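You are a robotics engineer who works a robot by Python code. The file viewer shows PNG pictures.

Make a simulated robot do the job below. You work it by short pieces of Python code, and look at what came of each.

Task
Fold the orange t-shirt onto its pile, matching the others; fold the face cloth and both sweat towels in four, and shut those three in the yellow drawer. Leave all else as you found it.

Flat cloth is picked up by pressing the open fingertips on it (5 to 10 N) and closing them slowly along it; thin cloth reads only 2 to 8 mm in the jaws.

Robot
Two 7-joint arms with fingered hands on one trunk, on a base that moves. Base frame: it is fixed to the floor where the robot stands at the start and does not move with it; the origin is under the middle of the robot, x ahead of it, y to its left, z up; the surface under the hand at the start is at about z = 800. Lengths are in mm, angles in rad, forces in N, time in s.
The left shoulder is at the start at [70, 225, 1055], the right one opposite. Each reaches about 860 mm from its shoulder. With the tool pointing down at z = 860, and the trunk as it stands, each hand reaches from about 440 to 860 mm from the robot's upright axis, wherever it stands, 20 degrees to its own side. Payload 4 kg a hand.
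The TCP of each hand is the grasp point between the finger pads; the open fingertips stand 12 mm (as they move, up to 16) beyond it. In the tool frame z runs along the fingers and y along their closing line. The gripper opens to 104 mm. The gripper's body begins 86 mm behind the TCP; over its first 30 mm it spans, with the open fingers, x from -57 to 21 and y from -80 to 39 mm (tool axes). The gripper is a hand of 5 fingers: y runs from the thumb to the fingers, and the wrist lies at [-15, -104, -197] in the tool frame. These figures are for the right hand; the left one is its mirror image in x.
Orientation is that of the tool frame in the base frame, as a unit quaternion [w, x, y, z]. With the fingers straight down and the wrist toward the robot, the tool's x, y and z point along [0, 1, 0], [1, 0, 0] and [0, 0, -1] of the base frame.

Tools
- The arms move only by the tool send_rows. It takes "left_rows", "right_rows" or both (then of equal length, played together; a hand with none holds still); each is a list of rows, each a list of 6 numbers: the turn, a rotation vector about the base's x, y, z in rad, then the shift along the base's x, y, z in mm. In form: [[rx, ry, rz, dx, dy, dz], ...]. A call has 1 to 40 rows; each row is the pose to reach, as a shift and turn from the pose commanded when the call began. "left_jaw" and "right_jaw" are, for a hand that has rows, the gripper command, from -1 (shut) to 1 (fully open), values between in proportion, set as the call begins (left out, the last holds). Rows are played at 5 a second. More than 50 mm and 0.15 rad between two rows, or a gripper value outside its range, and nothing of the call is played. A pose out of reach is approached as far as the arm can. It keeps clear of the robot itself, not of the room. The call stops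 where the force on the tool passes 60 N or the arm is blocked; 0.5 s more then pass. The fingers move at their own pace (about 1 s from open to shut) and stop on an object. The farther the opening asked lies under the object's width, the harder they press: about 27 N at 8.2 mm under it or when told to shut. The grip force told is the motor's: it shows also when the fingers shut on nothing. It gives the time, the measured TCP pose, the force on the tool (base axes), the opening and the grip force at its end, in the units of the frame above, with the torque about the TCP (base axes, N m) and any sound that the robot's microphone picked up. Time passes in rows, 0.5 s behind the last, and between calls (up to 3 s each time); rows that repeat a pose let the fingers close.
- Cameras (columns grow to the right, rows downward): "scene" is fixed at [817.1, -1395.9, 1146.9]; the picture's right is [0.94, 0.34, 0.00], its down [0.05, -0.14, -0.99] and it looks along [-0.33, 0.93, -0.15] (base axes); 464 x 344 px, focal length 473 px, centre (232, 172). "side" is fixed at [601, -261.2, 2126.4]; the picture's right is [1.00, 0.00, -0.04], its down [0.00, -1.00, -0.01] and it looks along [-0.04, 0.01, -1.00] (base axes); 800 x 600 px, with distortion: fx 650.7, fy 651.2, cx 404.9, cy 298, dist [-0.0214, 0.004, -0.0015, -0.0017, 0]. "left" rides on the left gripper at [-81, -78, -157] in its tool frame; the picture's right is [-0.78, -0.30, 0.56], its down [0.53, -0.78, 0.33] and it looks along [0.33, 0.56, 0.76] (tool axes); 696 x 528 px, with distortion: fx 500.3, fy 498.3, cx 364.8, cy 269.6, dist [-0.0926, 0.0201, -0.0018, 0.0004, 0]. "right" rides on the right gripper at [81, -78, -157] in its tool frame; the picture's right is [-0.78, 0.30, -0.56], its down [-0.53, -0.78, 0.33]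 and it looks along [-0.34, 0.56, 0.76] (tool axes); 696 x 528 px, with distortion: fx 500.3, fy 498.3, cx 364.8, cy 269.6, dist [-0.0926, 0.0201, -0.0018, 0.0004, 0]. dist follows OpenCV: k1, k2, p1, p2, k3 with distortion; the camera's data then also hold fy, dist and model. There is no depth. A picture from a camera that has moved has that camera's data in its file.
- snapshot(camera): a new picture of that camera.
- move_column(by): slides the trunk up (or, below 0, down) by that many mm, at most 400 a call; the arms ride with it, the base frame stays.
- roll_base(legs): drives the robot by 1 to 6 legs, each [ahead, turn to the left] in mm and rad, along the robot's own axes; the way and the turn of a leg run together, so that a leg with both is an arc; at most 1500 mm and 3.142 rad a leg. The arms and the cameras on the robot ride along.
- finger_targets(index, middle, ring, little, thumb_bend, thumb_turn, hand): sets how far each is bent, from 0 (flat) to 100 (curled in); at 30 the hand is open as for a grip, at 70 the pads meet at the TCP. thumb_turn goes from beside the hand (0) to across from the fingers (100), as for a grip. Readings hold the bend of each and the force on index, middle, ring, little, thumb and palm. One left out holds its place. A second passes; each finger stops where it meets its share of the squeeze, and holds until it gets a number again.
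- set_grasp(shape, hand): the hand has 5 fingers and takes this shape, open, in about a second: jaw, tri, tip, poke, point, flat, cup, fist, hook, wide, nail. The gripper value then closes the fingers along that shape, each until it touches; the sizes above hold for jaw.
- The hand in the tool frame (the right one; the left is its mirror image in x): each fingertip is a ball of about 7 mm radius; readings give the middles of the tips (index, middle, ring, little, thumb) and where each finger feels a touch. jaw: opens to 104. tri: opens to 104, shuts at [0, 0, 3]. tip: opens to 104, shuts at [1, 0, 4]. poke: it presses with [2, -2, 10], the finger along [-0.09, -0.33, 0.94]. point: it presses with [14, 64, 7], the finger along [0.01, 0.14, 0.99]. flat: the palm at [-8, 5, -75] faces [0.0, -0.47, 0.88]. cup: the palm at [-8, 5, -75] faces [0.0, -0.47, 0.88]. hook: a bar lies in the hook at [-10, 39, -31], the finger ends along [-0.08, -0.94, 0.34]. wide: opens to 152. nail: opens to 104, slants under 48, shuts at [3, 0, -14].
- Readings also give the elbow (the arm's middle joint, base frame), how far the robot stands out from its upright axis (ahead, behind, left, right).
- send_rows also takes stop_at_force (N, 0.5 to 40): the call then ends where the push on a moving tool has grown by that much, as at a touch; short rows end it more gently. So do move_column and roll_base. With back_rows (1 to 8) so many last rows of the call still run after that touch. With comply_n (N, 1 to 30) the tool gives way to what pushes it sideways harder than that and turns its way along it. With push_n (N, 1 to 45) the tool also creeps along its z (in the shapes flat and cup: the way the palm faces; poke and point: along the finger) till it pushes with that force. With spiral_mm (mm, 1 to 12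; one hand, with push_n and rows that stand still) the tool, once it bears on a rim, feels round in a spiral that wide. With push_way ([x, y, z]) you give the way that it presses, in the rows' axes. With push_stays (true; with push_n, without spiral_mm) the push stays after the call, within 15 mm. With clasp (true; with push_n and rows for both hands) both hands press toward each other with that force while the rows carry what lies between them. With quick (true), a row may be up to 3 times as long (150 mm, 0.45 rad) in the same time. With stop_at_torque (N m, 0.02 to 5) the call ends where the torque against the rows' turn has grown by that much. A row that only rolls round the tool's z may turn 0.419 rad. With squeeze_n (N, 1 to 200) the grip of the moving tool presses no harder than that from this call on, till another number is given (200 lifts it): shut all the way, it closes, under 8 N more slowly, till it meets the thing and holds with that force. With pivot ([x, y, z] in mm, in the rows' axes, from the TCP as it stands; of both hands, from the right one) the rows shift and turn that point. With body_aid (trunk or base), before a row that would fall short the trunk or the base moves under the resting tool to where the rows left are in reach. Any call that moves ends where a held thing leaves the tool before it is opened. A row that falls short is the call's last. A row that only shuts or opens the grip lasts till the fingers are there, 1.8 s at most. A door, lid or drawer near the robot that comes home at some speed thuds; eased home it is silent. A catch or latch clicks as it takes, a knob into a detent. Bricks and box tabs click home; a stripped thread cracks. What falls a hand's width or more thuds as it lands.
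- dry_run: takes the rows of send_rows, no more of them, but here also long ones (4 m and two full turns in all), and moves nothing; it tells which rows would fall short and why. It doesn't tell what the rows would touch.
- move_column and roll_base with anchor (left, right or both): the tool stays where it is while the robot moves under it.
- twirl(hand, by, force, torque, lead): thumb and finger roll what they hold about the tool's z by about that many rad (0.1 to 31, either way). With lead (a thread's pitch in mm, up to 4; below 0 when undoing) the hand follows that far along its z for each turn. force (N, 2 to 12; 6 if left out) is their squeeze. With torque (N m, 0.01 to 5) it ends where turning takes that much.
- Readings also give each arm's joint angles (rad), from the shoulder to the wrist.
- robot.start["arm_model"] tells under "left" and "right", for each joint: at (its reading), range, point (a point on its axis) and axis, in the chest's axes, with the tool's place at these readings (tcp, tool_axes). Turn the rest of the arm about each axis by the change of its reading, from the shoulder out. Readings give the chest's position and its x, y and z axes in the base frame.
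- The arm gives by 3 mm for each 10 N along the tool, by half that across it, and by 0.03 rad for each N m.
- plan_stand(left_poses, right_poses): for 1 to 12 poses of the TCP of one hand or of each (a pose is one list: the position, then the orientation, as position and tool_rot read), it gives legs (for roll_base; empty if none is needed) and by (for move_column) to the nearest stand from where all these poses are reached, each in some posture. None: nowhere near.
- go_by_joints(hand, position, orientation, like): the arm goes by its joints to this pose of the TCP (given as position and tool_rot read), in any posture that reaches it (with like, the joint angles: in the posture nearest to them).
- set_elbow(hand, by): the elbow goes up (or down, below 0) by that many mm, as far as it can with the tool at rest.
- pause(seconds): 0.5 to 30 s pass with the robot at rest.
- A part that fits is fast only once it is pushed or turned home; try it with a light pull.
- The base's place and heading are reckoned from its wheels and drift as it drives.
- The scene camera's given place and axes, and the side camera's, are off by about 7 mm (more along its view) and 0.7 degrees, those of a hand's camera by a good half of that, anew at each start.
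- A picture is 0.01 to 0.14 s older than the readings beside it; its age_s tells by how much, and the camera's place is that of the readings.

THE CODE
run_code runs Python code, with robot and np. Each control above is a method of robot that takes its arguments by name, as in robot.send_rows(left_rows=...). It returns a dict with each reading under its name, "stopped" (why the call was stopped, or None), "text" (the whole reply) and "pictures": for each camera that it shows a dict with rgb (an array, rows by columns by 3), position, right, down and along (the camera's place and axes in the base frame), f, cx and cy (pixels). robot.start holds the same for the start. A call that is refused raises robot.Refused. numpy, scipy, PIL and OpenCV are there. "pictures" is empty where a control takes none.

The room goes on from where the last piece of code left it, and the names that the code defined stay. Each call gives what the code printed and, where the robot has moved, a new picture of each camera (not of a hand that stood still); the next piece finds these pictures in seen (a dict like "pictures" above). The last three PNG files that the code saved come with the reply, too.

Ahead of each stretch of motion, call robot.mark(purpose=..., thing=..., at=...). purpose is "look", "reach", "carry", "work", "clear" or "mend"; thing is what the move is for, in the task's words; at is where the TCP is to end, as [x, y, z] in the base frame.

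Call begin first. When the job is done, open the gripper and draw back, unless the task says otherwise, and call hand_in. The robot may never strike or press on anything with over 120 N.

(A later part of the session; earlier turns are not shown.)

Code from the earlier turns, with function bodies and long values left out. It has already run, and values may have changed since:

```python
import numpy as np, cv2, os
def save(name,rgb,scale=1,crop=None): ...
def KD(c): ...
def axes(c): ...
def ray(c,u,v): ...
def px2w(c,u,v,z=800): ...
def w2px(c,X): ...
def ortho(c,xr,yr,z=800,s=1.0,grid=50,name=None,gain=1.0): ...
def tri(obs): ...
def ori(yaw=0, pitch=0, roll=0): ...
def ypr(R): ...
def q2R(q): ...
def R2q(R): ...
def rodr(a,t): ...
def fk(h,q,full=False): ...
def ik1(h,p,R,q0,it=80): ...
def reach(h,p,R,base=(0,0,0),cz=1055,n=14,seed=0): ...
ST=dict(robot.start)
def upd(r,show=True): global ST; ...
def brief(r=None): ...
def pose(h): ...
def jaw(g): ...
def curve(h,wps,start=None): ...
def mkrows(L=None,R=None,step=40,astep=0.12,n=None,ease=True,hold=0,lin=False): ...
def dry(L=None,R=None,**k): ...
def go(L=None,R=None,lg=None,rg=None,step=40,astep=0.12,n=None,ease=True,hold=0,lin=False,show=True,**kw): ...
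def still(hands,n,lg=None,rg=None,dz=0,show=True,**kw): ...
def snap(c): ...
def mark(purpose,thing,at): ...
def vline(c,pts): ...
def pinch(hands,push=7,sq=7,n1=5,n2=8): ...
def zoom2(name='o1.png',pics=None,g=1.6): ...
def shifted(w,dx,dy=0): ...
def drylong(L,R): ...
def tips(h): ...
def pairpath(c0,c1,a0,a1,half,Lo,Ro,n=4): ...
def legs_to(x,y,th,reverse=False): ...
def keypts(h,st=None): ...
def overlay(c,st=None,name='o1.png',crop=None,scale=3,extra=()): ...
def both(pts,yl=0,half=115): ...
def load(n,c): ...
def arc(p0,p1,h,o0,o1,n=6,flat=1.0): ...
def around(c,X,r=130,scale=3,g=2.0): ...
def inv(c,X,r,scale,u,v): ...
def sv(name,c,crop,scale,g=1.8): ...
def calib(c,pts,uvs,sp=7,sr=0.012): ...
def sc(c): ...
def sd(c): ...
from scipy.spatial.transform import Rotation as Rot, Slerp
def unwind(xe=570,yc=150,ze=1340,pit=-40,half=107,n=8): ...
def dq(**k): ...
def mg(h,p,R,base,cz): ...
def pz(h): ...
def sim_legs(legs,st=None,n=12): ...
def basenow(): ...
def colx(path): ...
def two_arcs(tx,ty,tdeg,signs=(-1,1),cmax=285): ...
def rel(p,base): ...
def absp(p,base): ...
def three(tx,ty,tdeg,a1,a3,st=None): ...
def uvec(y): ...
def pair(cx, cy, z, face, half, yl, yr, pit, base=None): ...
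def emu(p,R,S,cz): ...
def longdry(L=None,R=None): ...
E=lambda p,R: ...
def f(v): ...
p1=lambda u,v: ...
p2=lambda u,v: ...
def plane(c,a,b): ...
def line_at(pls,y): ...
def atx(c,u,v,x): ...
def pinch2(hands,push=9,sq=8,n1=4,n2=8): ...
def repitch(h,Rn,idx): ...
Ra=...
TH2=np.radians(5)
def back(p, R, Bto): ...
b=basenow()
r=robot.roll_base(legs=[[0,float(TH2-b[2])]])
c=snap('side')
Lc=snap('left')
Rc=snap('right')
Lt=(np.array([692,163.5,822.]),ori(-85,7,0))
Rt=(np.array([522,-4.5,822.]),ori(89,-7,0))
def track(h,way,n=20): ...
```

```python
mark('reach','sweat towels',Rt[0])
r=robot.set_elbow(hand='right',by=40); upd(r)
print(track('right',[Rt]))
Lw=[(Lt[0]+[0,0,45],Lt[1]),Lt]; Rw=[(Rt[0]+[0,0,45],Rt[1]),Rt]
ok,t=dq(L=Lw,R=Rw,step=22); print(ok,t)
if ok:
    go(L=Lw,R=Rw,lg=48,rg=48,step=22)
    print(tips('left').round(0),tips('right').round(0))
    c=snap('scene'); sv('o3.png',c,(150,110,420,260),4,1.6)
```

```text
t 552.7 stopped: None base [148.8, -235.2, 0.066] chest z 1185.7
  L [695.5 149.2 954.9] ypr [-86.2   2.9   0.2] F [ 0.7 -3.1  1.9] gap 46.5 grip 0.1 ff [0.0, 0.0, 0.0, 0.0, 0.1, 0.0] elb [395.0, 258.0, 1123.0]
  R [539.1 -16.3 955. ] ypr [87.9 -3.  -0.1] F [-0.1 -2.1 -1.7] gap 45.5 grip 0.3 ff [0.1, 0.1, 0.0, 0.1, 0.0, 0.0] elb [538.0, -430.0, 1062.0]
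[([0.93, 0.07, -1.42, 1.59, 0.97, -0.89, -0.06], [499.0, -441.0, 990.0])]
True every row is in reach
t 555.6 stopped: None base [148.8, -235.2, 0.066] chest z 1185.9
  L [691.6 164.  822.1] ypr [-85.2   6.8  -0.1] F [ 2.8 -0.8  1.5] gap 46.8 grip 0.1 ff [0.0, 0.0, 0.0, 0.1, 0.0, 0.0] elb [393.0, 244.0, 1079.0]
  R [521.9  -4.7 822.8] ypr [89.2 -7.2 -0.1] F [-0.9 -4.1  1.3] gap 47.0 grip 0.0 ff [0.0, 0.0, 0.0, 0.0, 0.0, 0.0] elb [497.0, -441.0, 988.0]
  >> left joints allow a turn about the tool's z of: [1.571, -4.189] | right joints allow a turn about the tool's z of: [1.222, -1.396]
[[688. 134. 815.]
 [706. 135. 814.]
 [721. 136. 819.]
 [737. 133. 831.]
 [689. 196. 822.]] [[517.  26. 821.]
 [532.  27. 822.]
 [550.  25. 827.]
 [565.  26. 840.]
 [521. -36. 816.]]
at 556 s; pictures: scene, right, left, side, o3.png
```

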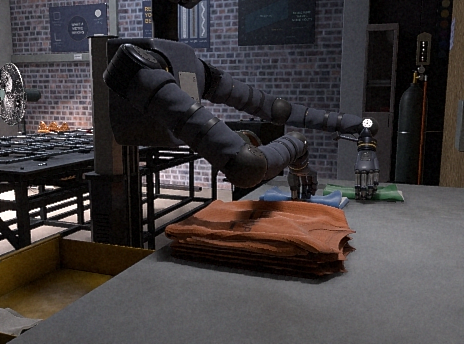

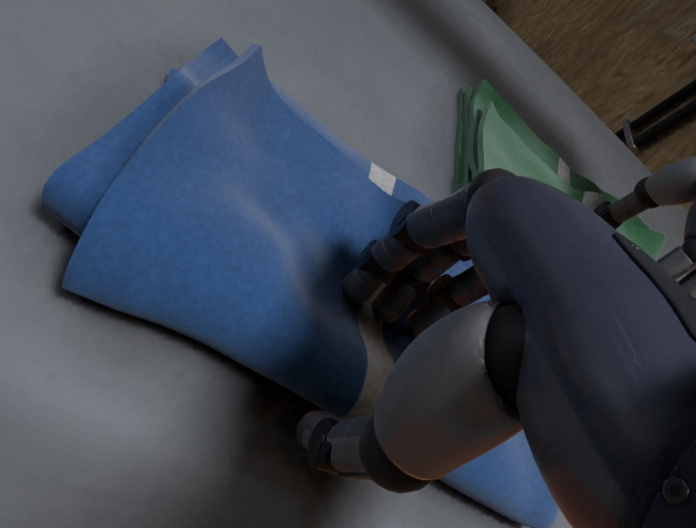

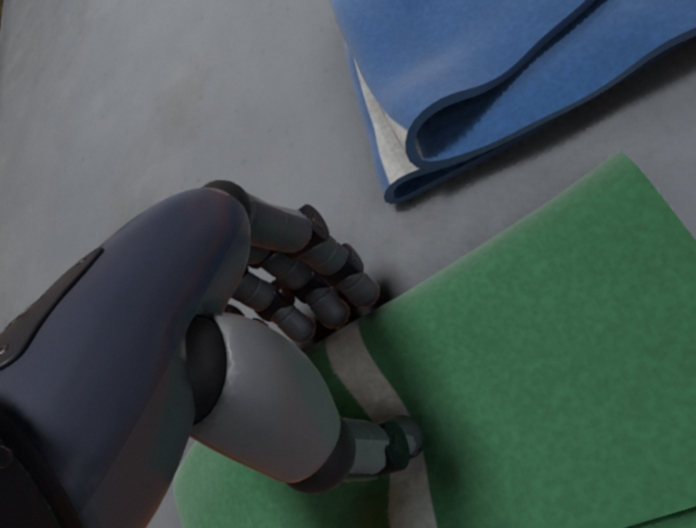

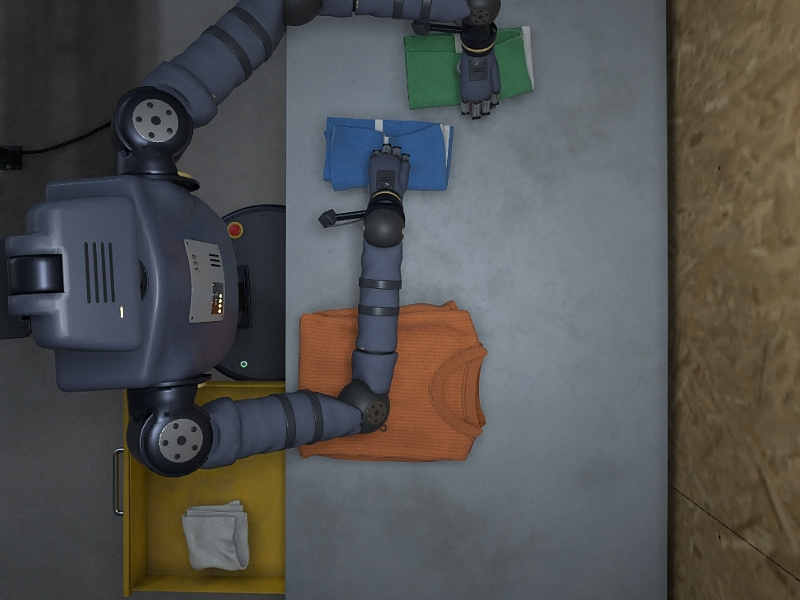

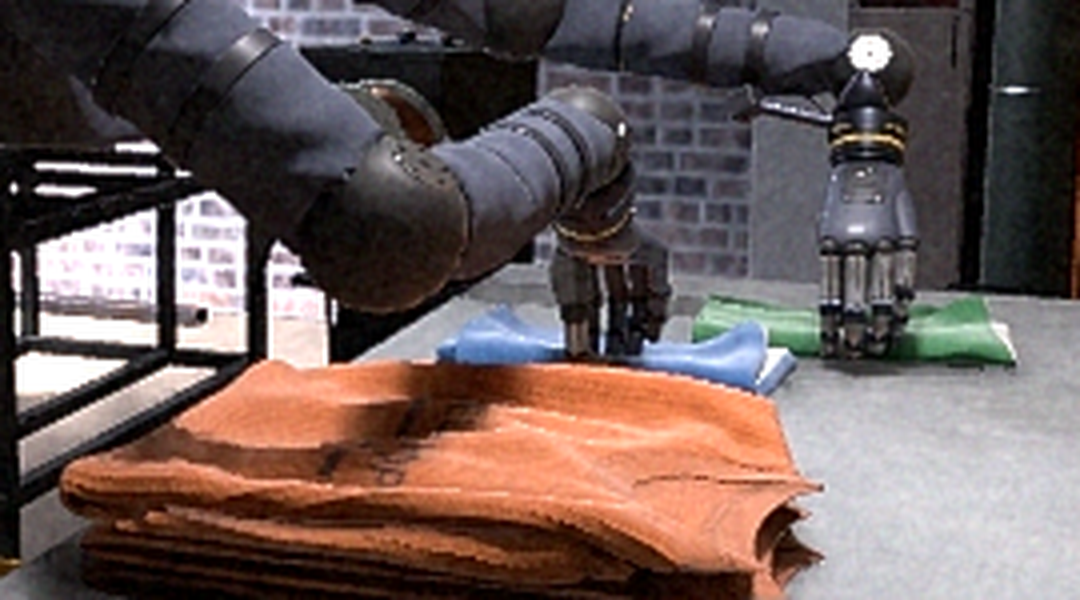

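```python
pinch2(['left','right'],push=9,sq=9,n1=6,n2=8)
print(tips('left').round(0),tips('right').round(0))
pl,Rl=pose('left'); pr,Rr=pose('right')
mark('carry','sweat towels',pr+[0,8,42])
go(L=[(pl+[0,8,42],ori(-85,3,0))],R=[(pr+[0,8,42],ori(89,-3,0))],step=12,lg=0,rg=0,squeeze_n=14)
print(tips('left').round(0),tips('right').round(0))
c=snap('scene'); sv('o3.png',c,(230,130,430,230),6,1.6)
```

```text
down left [691.8 163.2 817.2] [810. 809. 814. 826. 819.] [0.1, 0.1, 0.1, 0.1, 0.0, 0.1]
  down right [521.5  -4.9 819.2] [819. 819. 824. 836. 812.] [0.0, 0.1, 0.0, 0.0, 0.1, 0.1]
t 559.6 stopped: None base [148.8, -235.2, 0.066] chest z 1185.9
  L [691.4 164.6 817. ] ypr [-85.    7.2   0.2] F [0.6 0.8 9.8] gap 10.0 grip 9.0 ff [0.1, 0.1, 0.0, 0.1, 0.1, 0.1] elb [394.0, 242.0, 1076.0]
  R [520.6  -2.5 820. ] ypr [89.2 -7.8 -0.1] F [-1.2 -2.   8.5] gap 18.5 grip 9.4 ff [0.1, 0.1, 0.0, 0.1, 0.1, 0.0] elb [495.0, -440.0, 985.0]
  >> left joints allow a turn about the tool's z of: [1.396, -4.189] | right joints allow a turn about the tool's z of: [1.222, -1.396]
[[685. 165. 814.]
 [703. 164. 813.]
 [718. 165. 816.]
 [734. 165. 828.]
 [690. 195. 817.]] [[515.  18. 819.]
 [532.  19. 819.]
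 [548.  11. 822.]
 [563.  12. 834.]
 [521. -11. 817.]]
t 561.5 stopped: None base [148.8, -235.2, 0.066] chest z 1185.9
  L [691.6 173.  854.9] ypr [-84.6   2.9  -0.4] F [ 0.8 -1.4  1.8] gap 0.2 grip 14.0 ff [0.0, 0.0, 0.0, 0.1, 0.1, 0.1] elb [390.0, 250.0, 1087.0]
  R [522.2   3.5 855.4] ypr [88.7 -2.2  0. ] F [ 0.1 -4.5 -2.1] gap 16.2 grip 13.9 ff [0.0, 0.1, 0.1, 0.0, 0.0, 0.0] elb [510.0, -417.0, 1011.0]
  >> left joints allow a turn about the tool's z of: [1.396, -4.189] | right joints allow a turn about the tool's z of: [1.222, -1.222]
[[687. 172. 852.]
 [704. 173. 851.]
 [719. 175. 855.]
 [734. 174. 866.]
 [689. 193. 853.]] [[517.  20. 853.]
 [534.  22. 853.]
 [550.  17. 855.]
 [565.  18. 868.]
 [523.  -2. 854.]]
at 562 s; pictures: scene, right, left, side, o3.png
```

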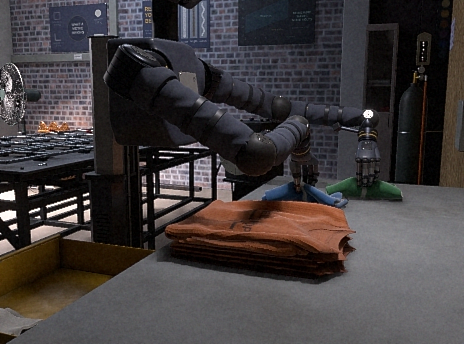

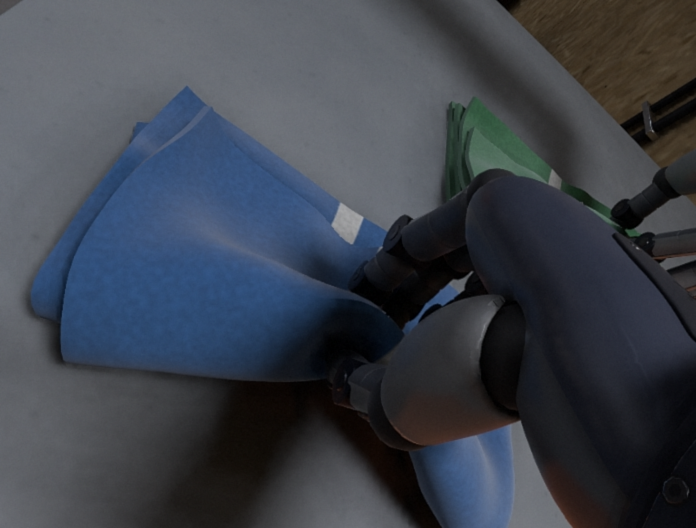

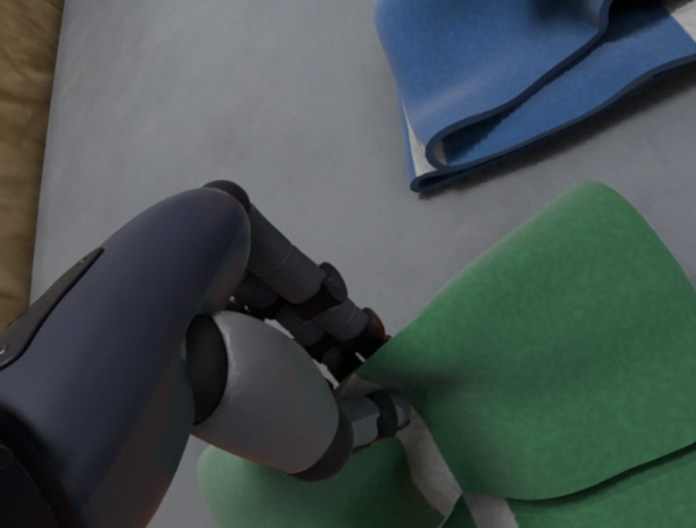

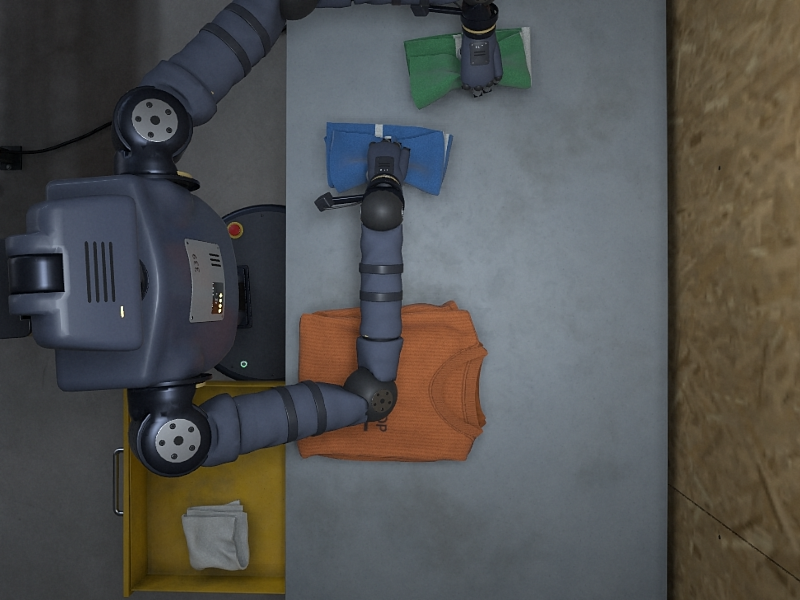

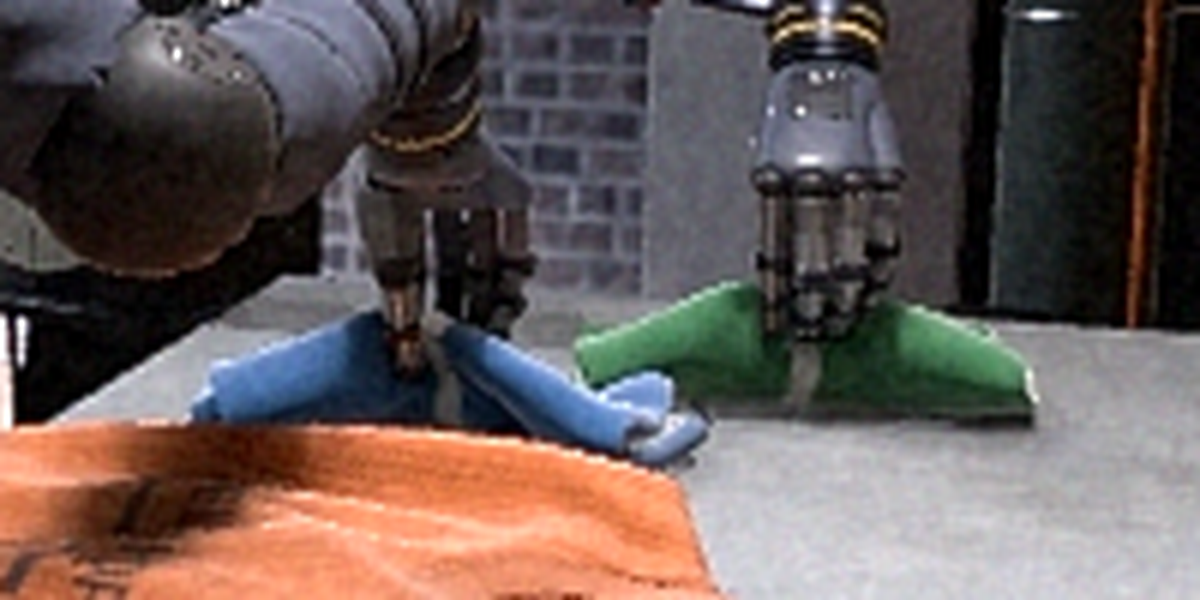

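```python
pl,Rl=pose('left'); pr,Rr=pose('right')
Lw=[(np.array([690,195,905.]),ori(-85,0,0)),(np.array([688,205,965.]),ori(-85,0,0))]
Rw=[(np.array([524,25,905.]),ori(89,0,0)),(np.array([526,35,965.]),ori(89,0,0))]
ok,t=dq(L=Lw,R=Rw,step=15); print(ok,t)
if ok:
    mark('carry','sweat towels',Rw[-1][0])
    go(L=Lw,R=Rw,step=15)
    print(tips('left').round(0),tips('right').round(0))
    c=snap('scene'); sv('o3.png',c,(230,110,430,230),6,1.6)
    c=snap('side'); sv('o2.png',c,(300,0,560,220),4,1.6)
```

```text
True every row is in reach
t 563.9 stopped: None base [148.8, -235.2, 0.066] chest z 1186.5
  L [688.4 204.7 965.1] ypr [-85.1  -0.2   0.3] F [ 1.  -3.3  0.4] gap 0.2 grip 13.5 ff [0.0, 0.0, 0.1, 0.0, 0.1, 0.0] elb [388.0, 264.0, 1129.0]
  R [525.9  34.9 965.7] ypr [88.9 -0.3  0. ] F [-0.2 -3.  -3.8] gap 16.0 grip 14.2 ff [0.0, 0.1, 0.1, 0.0, 0.1, 0.1] elb [552.1, -381.0, 1148.0]
  >> left joints allow a turn about the tool's z of: [1.396, -4.363] | right joints allow a turn about the tool's z of: [1.222, -1.047]
[[683. 203. 961.]
 [700. 204. 960.]
 [715. 207. 966.]
 [730. 206. 977.]
 [686. 225. 962.]] [[520.  51. 963.]
 [537.  52. 963.]
 [554.  49. 965.]
 [568.  49. 978.]
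 [527.  28. 965.]]
at 565 s; pictures: scene, right, left, side, o3.png, o2.png
```

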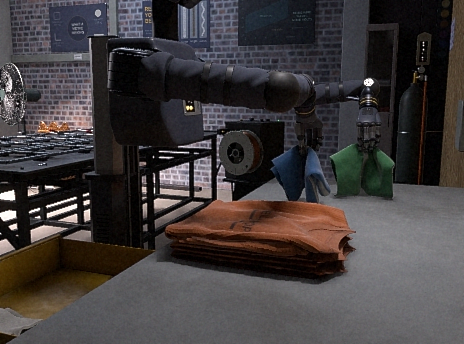

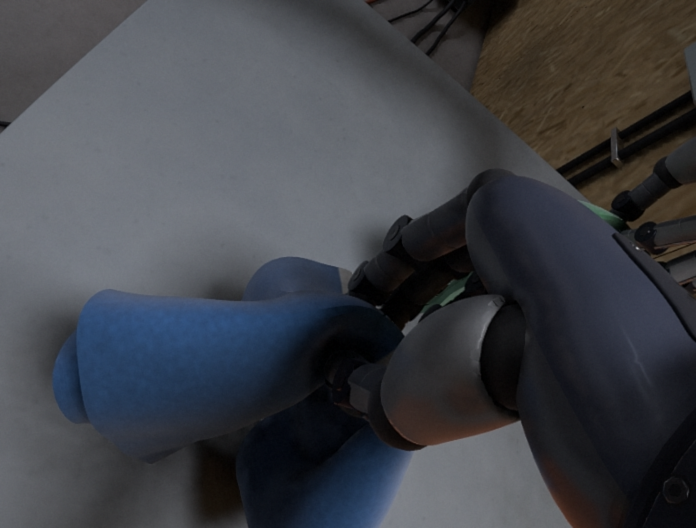

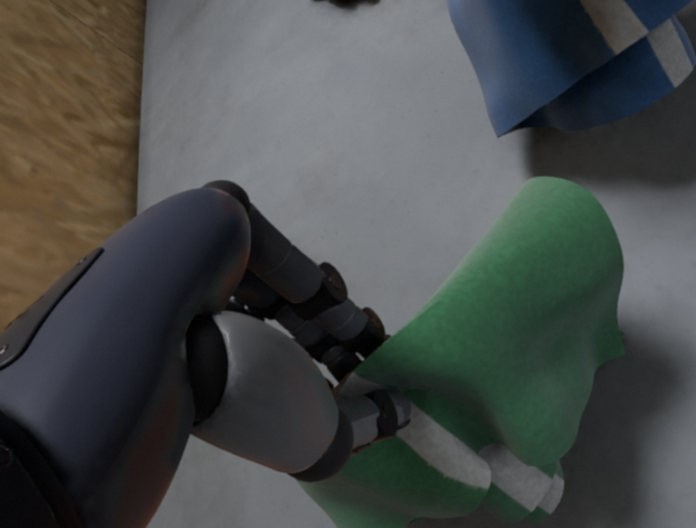

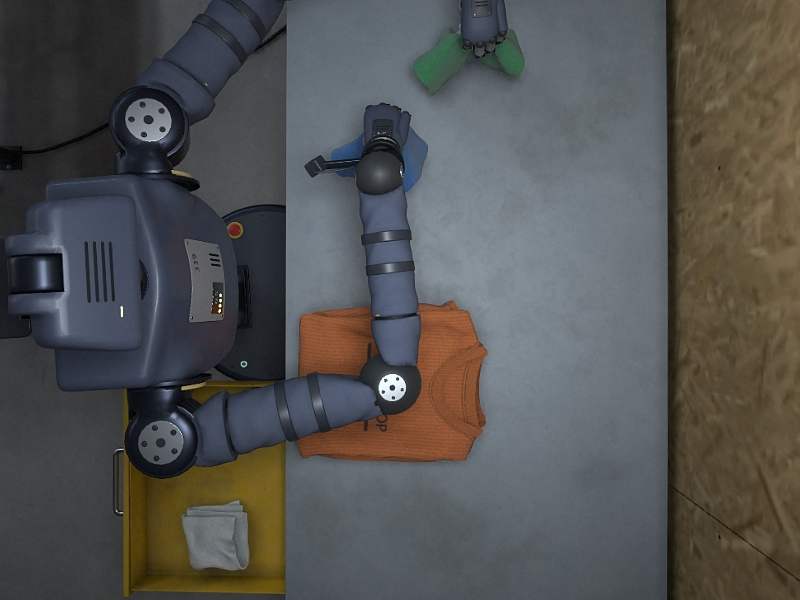

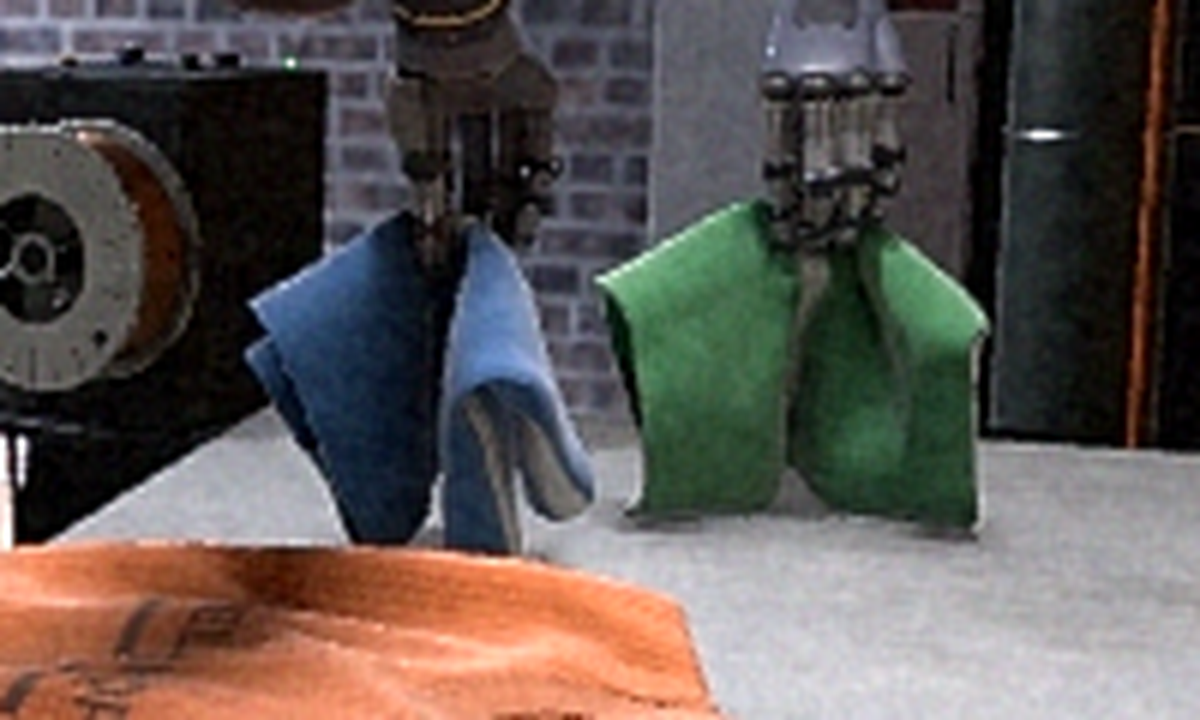

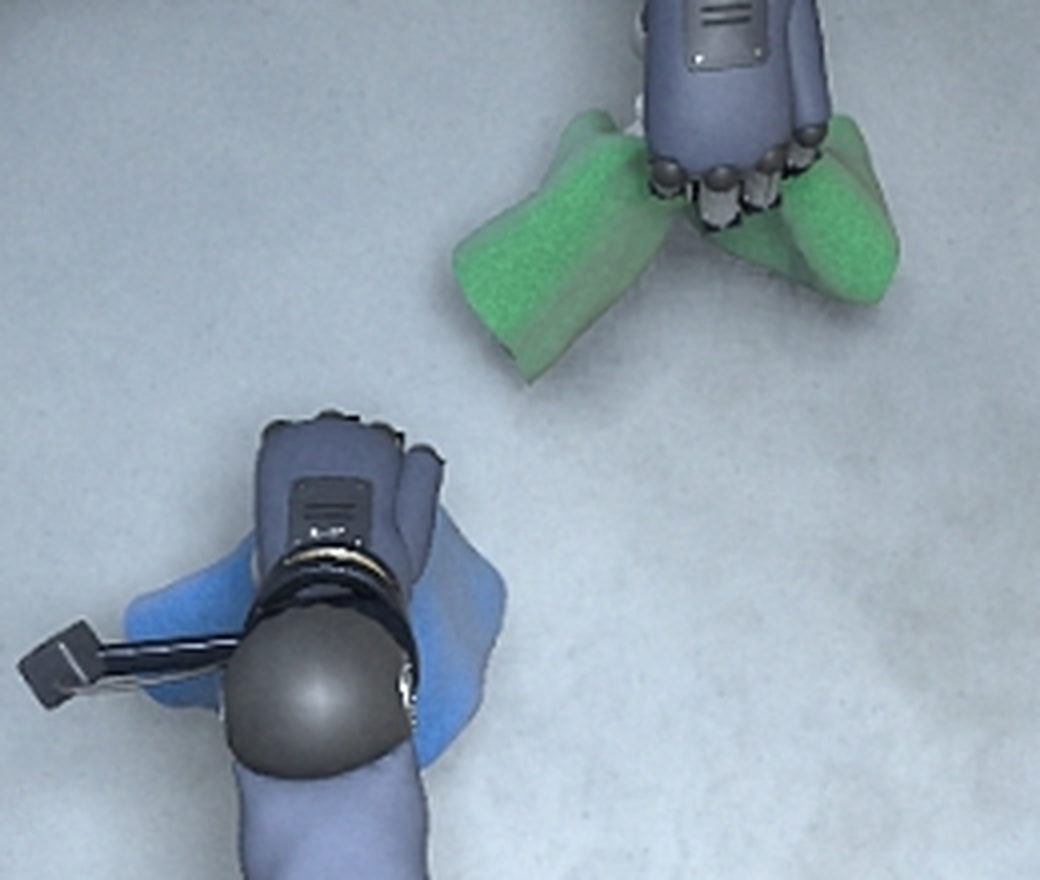

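```python
mark('carry','sweat towels',(30,-572,715))
r=robot.move_column(by=130); upd(r,False)
c=snap('scene'); sv('o2.png',c,(230,70,430,230),5,1.6)
for h in ('left','right'): print(pose(h)[0],tips(h).round(0).tolist())
print(ST['stopped'],ST['chest position'])
```

```text
[ 689.2  204.7 1093.2] [[684.0, 203.0, 1090.0], [701.0, 204.0, 1088.0], [716.0, 207.0, 1094.0], [731.0, 206.0, 1105.0], [687.0, 225.0, 1090.0]]
[ 526.6   35.6 1094. ] [[521.0, 52.0, 1091.0], [538.0, 53.0, 1092.0], [554.0, 49.0, 1093.0], [569.0, 50.0, 1106.0], [527.0, 29.0, 1093.0]]
None [149.0, -233.3, 1314.5]
at 567 s; pictures: scene, right, left, side, o2.png
```

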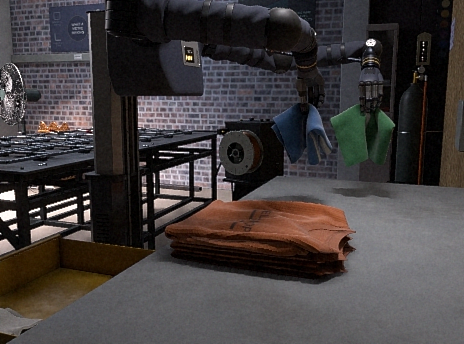

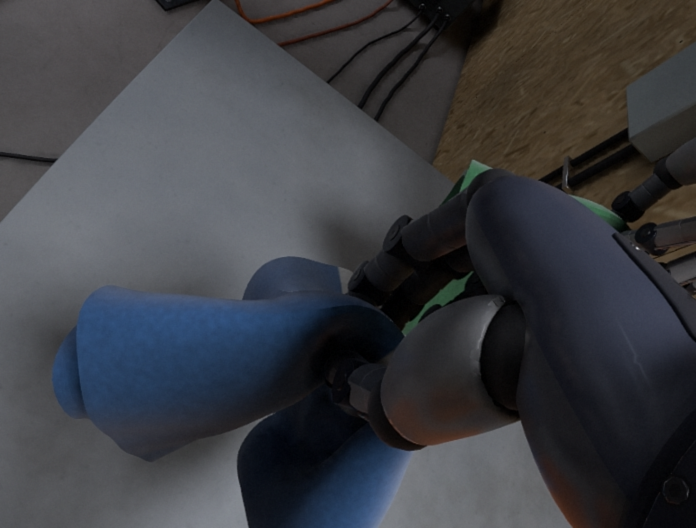

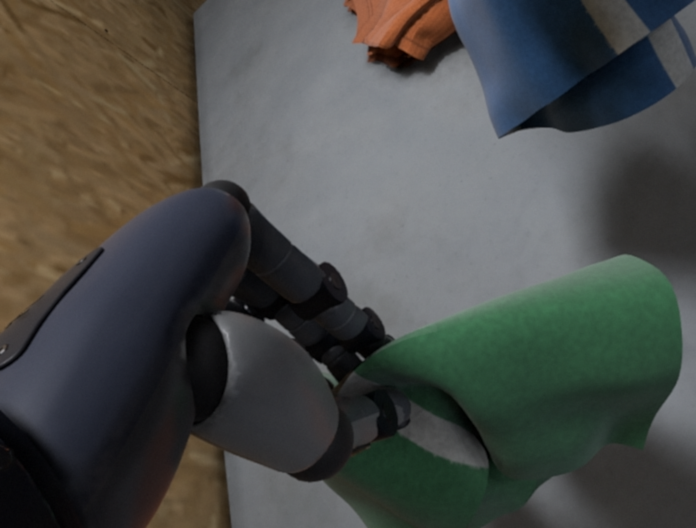

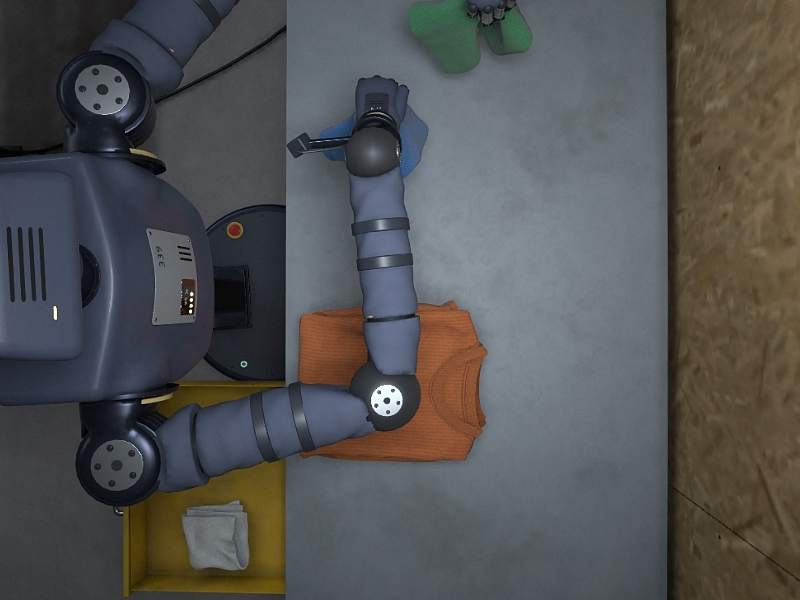

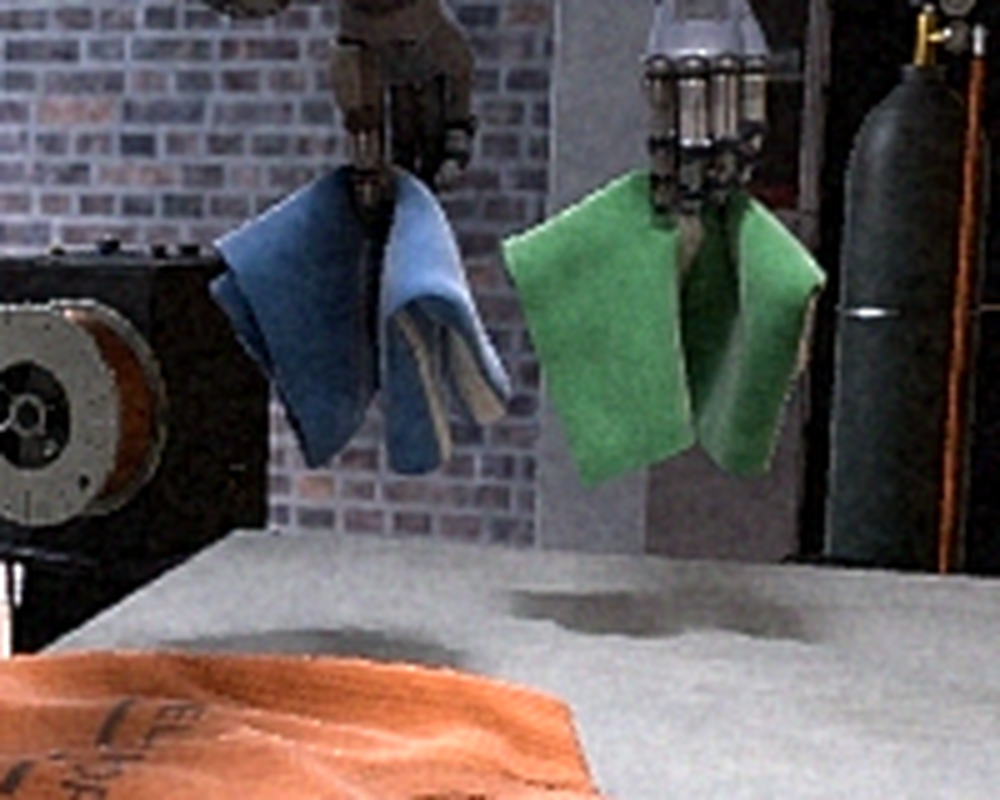

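```python
b=basenow()
r=robot.roll_base(legs=[[0,float(np.radians(-90)-b[2])]]); upd(r)
for h in ('left','right'): print(pose(h)[0],tips(h).round(0).tolist())
c=snap('scene'); sv('o2.png',c,(0,40,260,300),4,1.6)
```

```text
t 575.4 stopped: None base [146.9, -233.7, -1.604] chest z 1314.5
  L [ 533.7 -813.9 1094.4] ypr [179.   -0.1   0.4] F [-2.1 -0.8 -0.6] gap 0.2 grip 14.6 ff [0.1, 0.0, 0.0, 0.0, 0.1, 0.1] elb [621.0, -520.0, 1260.0]
  R [ 380.1 -635.5 1095.1] ypr [-6.3 -0.3  0. ] F [-4.8  0.4 -2.3] gap 16.0 grip 14.0 ff [0.0, 0.1, 0.1, 0.1, 0.0, 0.0] elb [-36.0, -622.0, 1277.0]
[ 533.7 -813.9 1094.4] [[533.0, -809.0, 1091.0], [533.0, -826.0, 1090.0], [533.0, -841.0, 1095.0], [531.0, -856.0, 1106.0], [552.0, -808.0, 1091.0]]
[ 380.1 -635.5 1095.1] [[397.0, -631.0, 1092.0], [397.0, -648.0, 1092.0], [391.0, -664.0, 1094.0], [390.0, -679.0, 1107.0], [374.0, -638.0, 1095.0]]
at 576 s; pictures: scene, right, left, side, o2.png
```

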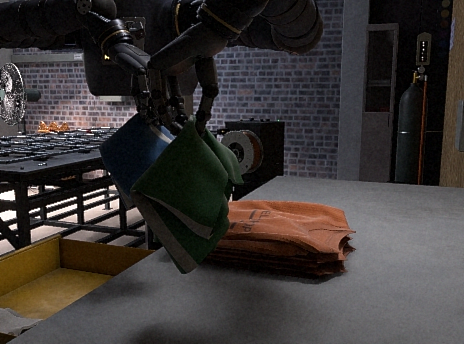

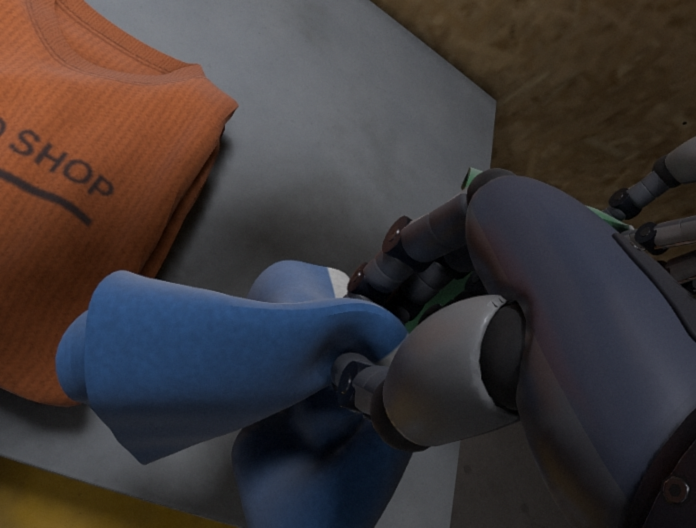

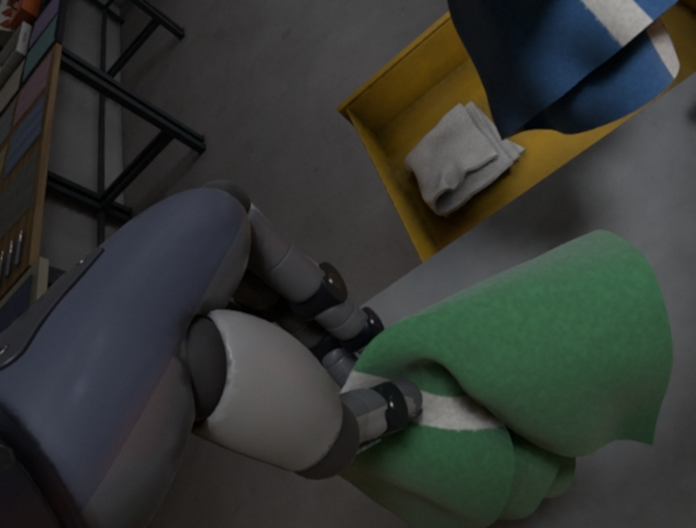

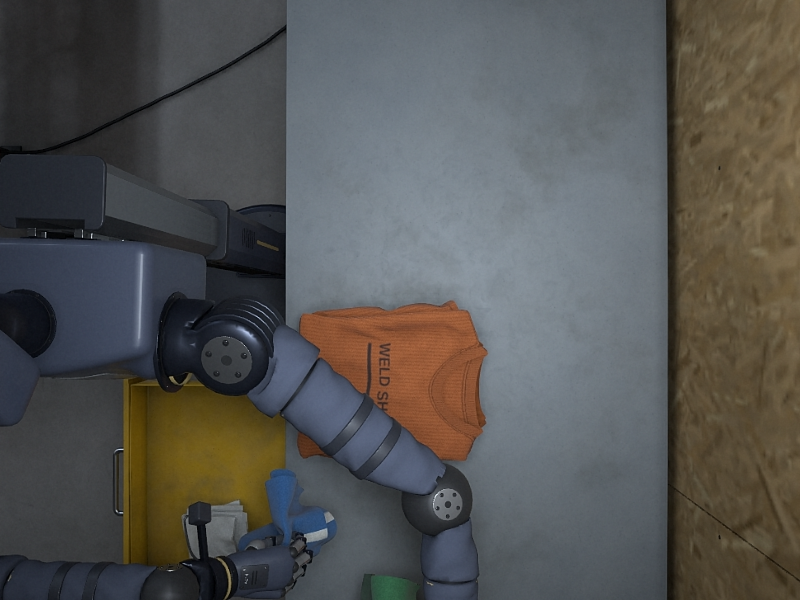

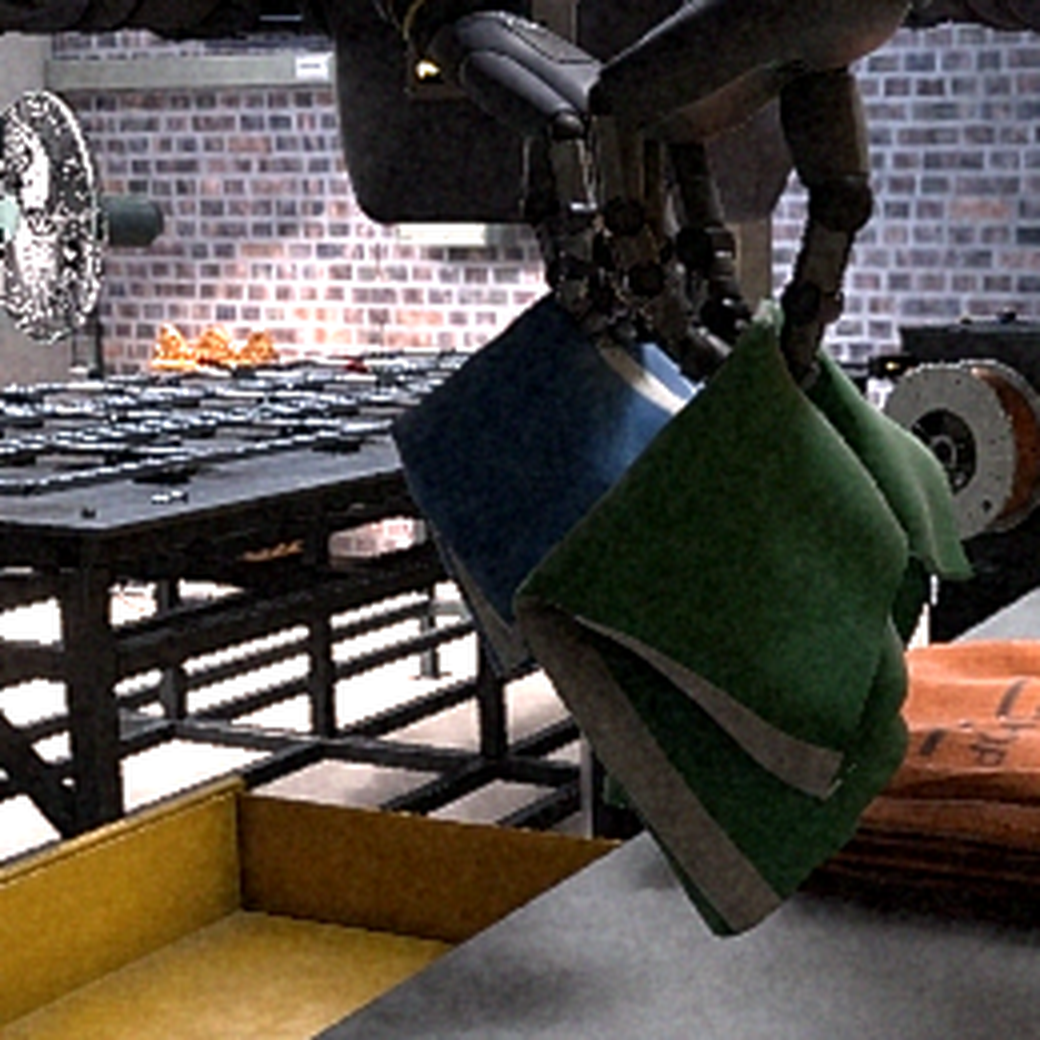

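```python
print(px2w(Ra,280,161,690),px2w(Ra,366,222.5,690),px2w(Ra,183,85,690))
Rw=[(np.array([300,-595,1030.]),ori(2,0,0)),(np.array([255,-572,930.]),ori(10,0,0)),(np.array([245,-572,870.]),ori(12,-4,0)),(np.array([190,-572,828.]),ori(12,-6,0)),(np.array([130,-572,785.]),ori(10,-6,0)),(np.array([70,-572,742.]),ori(6,0,0)),(np.array([35,-572,720.]),ori(2,8,0))]
print(dq(R=Rw,step=25)); print(track('right',Rw,8))
c=snap('side'); overlay(sd(c),name='o1.png',crop=(100,380,480,600),scale=3)
```

```text
[ 384.6 -607.6  690. ] [ 387.  -766.5  690. ] [ 397.9 -442.3  690. ]
(True, 'every row is in reach')
[([1.34, 0.14, -1.62, 1.8, 1.3, -0.9, 0.05], [-114.0, -617.0, 1239.0]), ([1.19, 0.24, -1.76, 1.8, 1.27, -0.76, -0.21], [-149.0, -595.0, 1190.0]), ([1.07, 0.28, -1.81, 1.68, 1.34, -0.61, -0.46], [-160.0, -576.0, 1157.0]), ([1.0, 0.42, -1.83, 1.66, 1.48, -0.52, -0.74], [-204.0, -550.0, 1143.0]), ([0.91, 0.54, -1.82, 1.61, 1.62, -0.48, -1.01], [-240.0, -519.0, 1131.0]), ([0.88, 0.61, -1.87, 1.56, 1.53, -0.43, -0.96], [-259.0, -504.0, 1130.0]), ([0.88, 0.61, -1.92, 1.55, 1.25, -0.45, -0.65], [-260.0, -503.0, 1131.0])]
at 579 s; pictures: scene, side, o1.png
```

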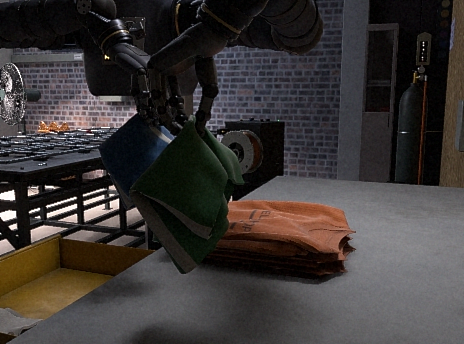

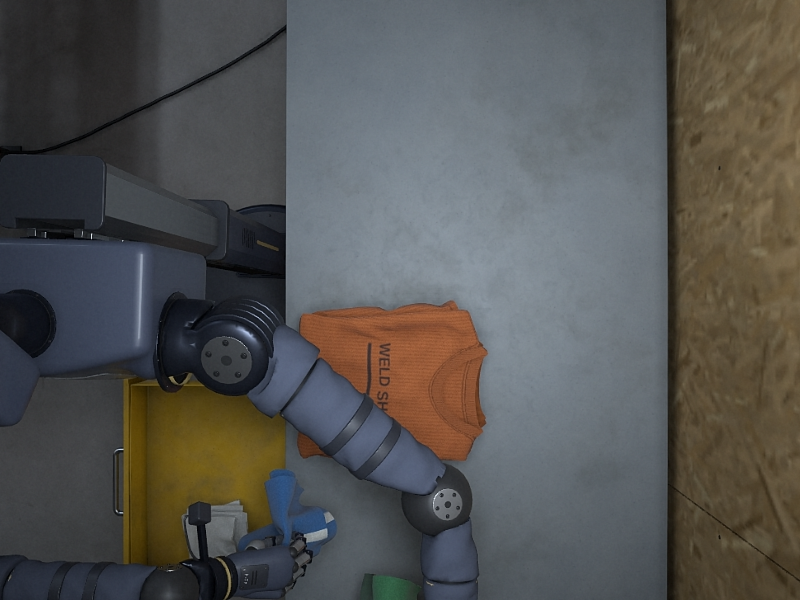

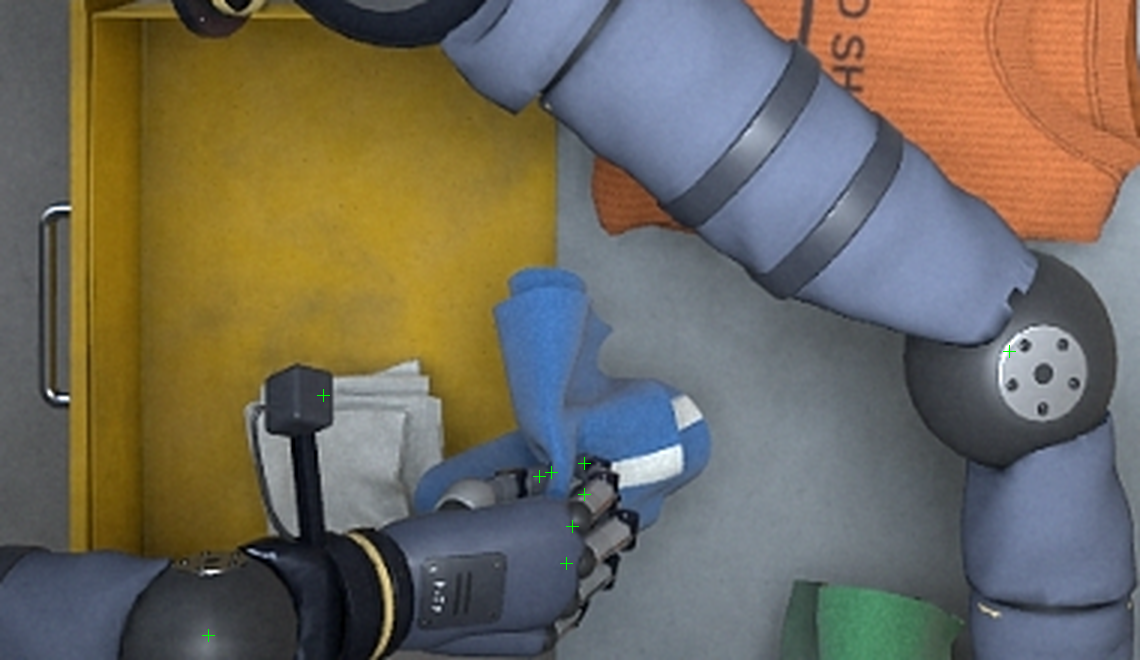

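```python
Rw=[(np.array([300,-600,1060.]),ori(4,0,0)),(np.array([250,-572,970.]),ori(16,0,0)),(np.array([245,-570,872.]),ori(20,-3,0)),(np.array([205,-570,842.]),ori(20,-6,0)),(np.array([150,-570,808.]),ori(18,-8,0))]
ok,t=dq(R=Rw,step=18); print(ok,t)
if ok:
    mark('carry','blue sweat towel',(35,-572,720))
    go(R=Rw,step=18)
    c=snap('side'); ortho(sd(c),(-50,350),(-760,-420),z=720,s=3,name='o1.png',gain=1.5)
    c=snap('scene'); sv('o2.png',c,(0,200,200,344),6,1.8)
```

```text
True every row is in reach
t 584.8 stopped: None base [146.9, -233.7, -1.604] chest z 1314.6
  L [ 533.8 -813.7 1094.6] ypr [179.   -0.2   0.5] F [-2.6 -2.1  0.1] gap 0.2 grip 14.1 ff [0.1, 0.1, 0.0, 0.0, 0.1, 0.0] elb [621.0, -520.0, 1260.0]
  R [ 150.6 -570.   808.3] ypr [18.1 -7.9 -0.1] F [-3.5  2.2  0.2] gap 16.0 grip 14.3 ff [0.0, 0.1, 0.0, 0.0, 0.0, 0.1] elb [-230.0, -519.0, 1122.0]
  >> right joints allow a turn about the tool's z of: [2.793, -2.967]
at 586 s; pictures: scene, right, side, o1.png, o2.png
```

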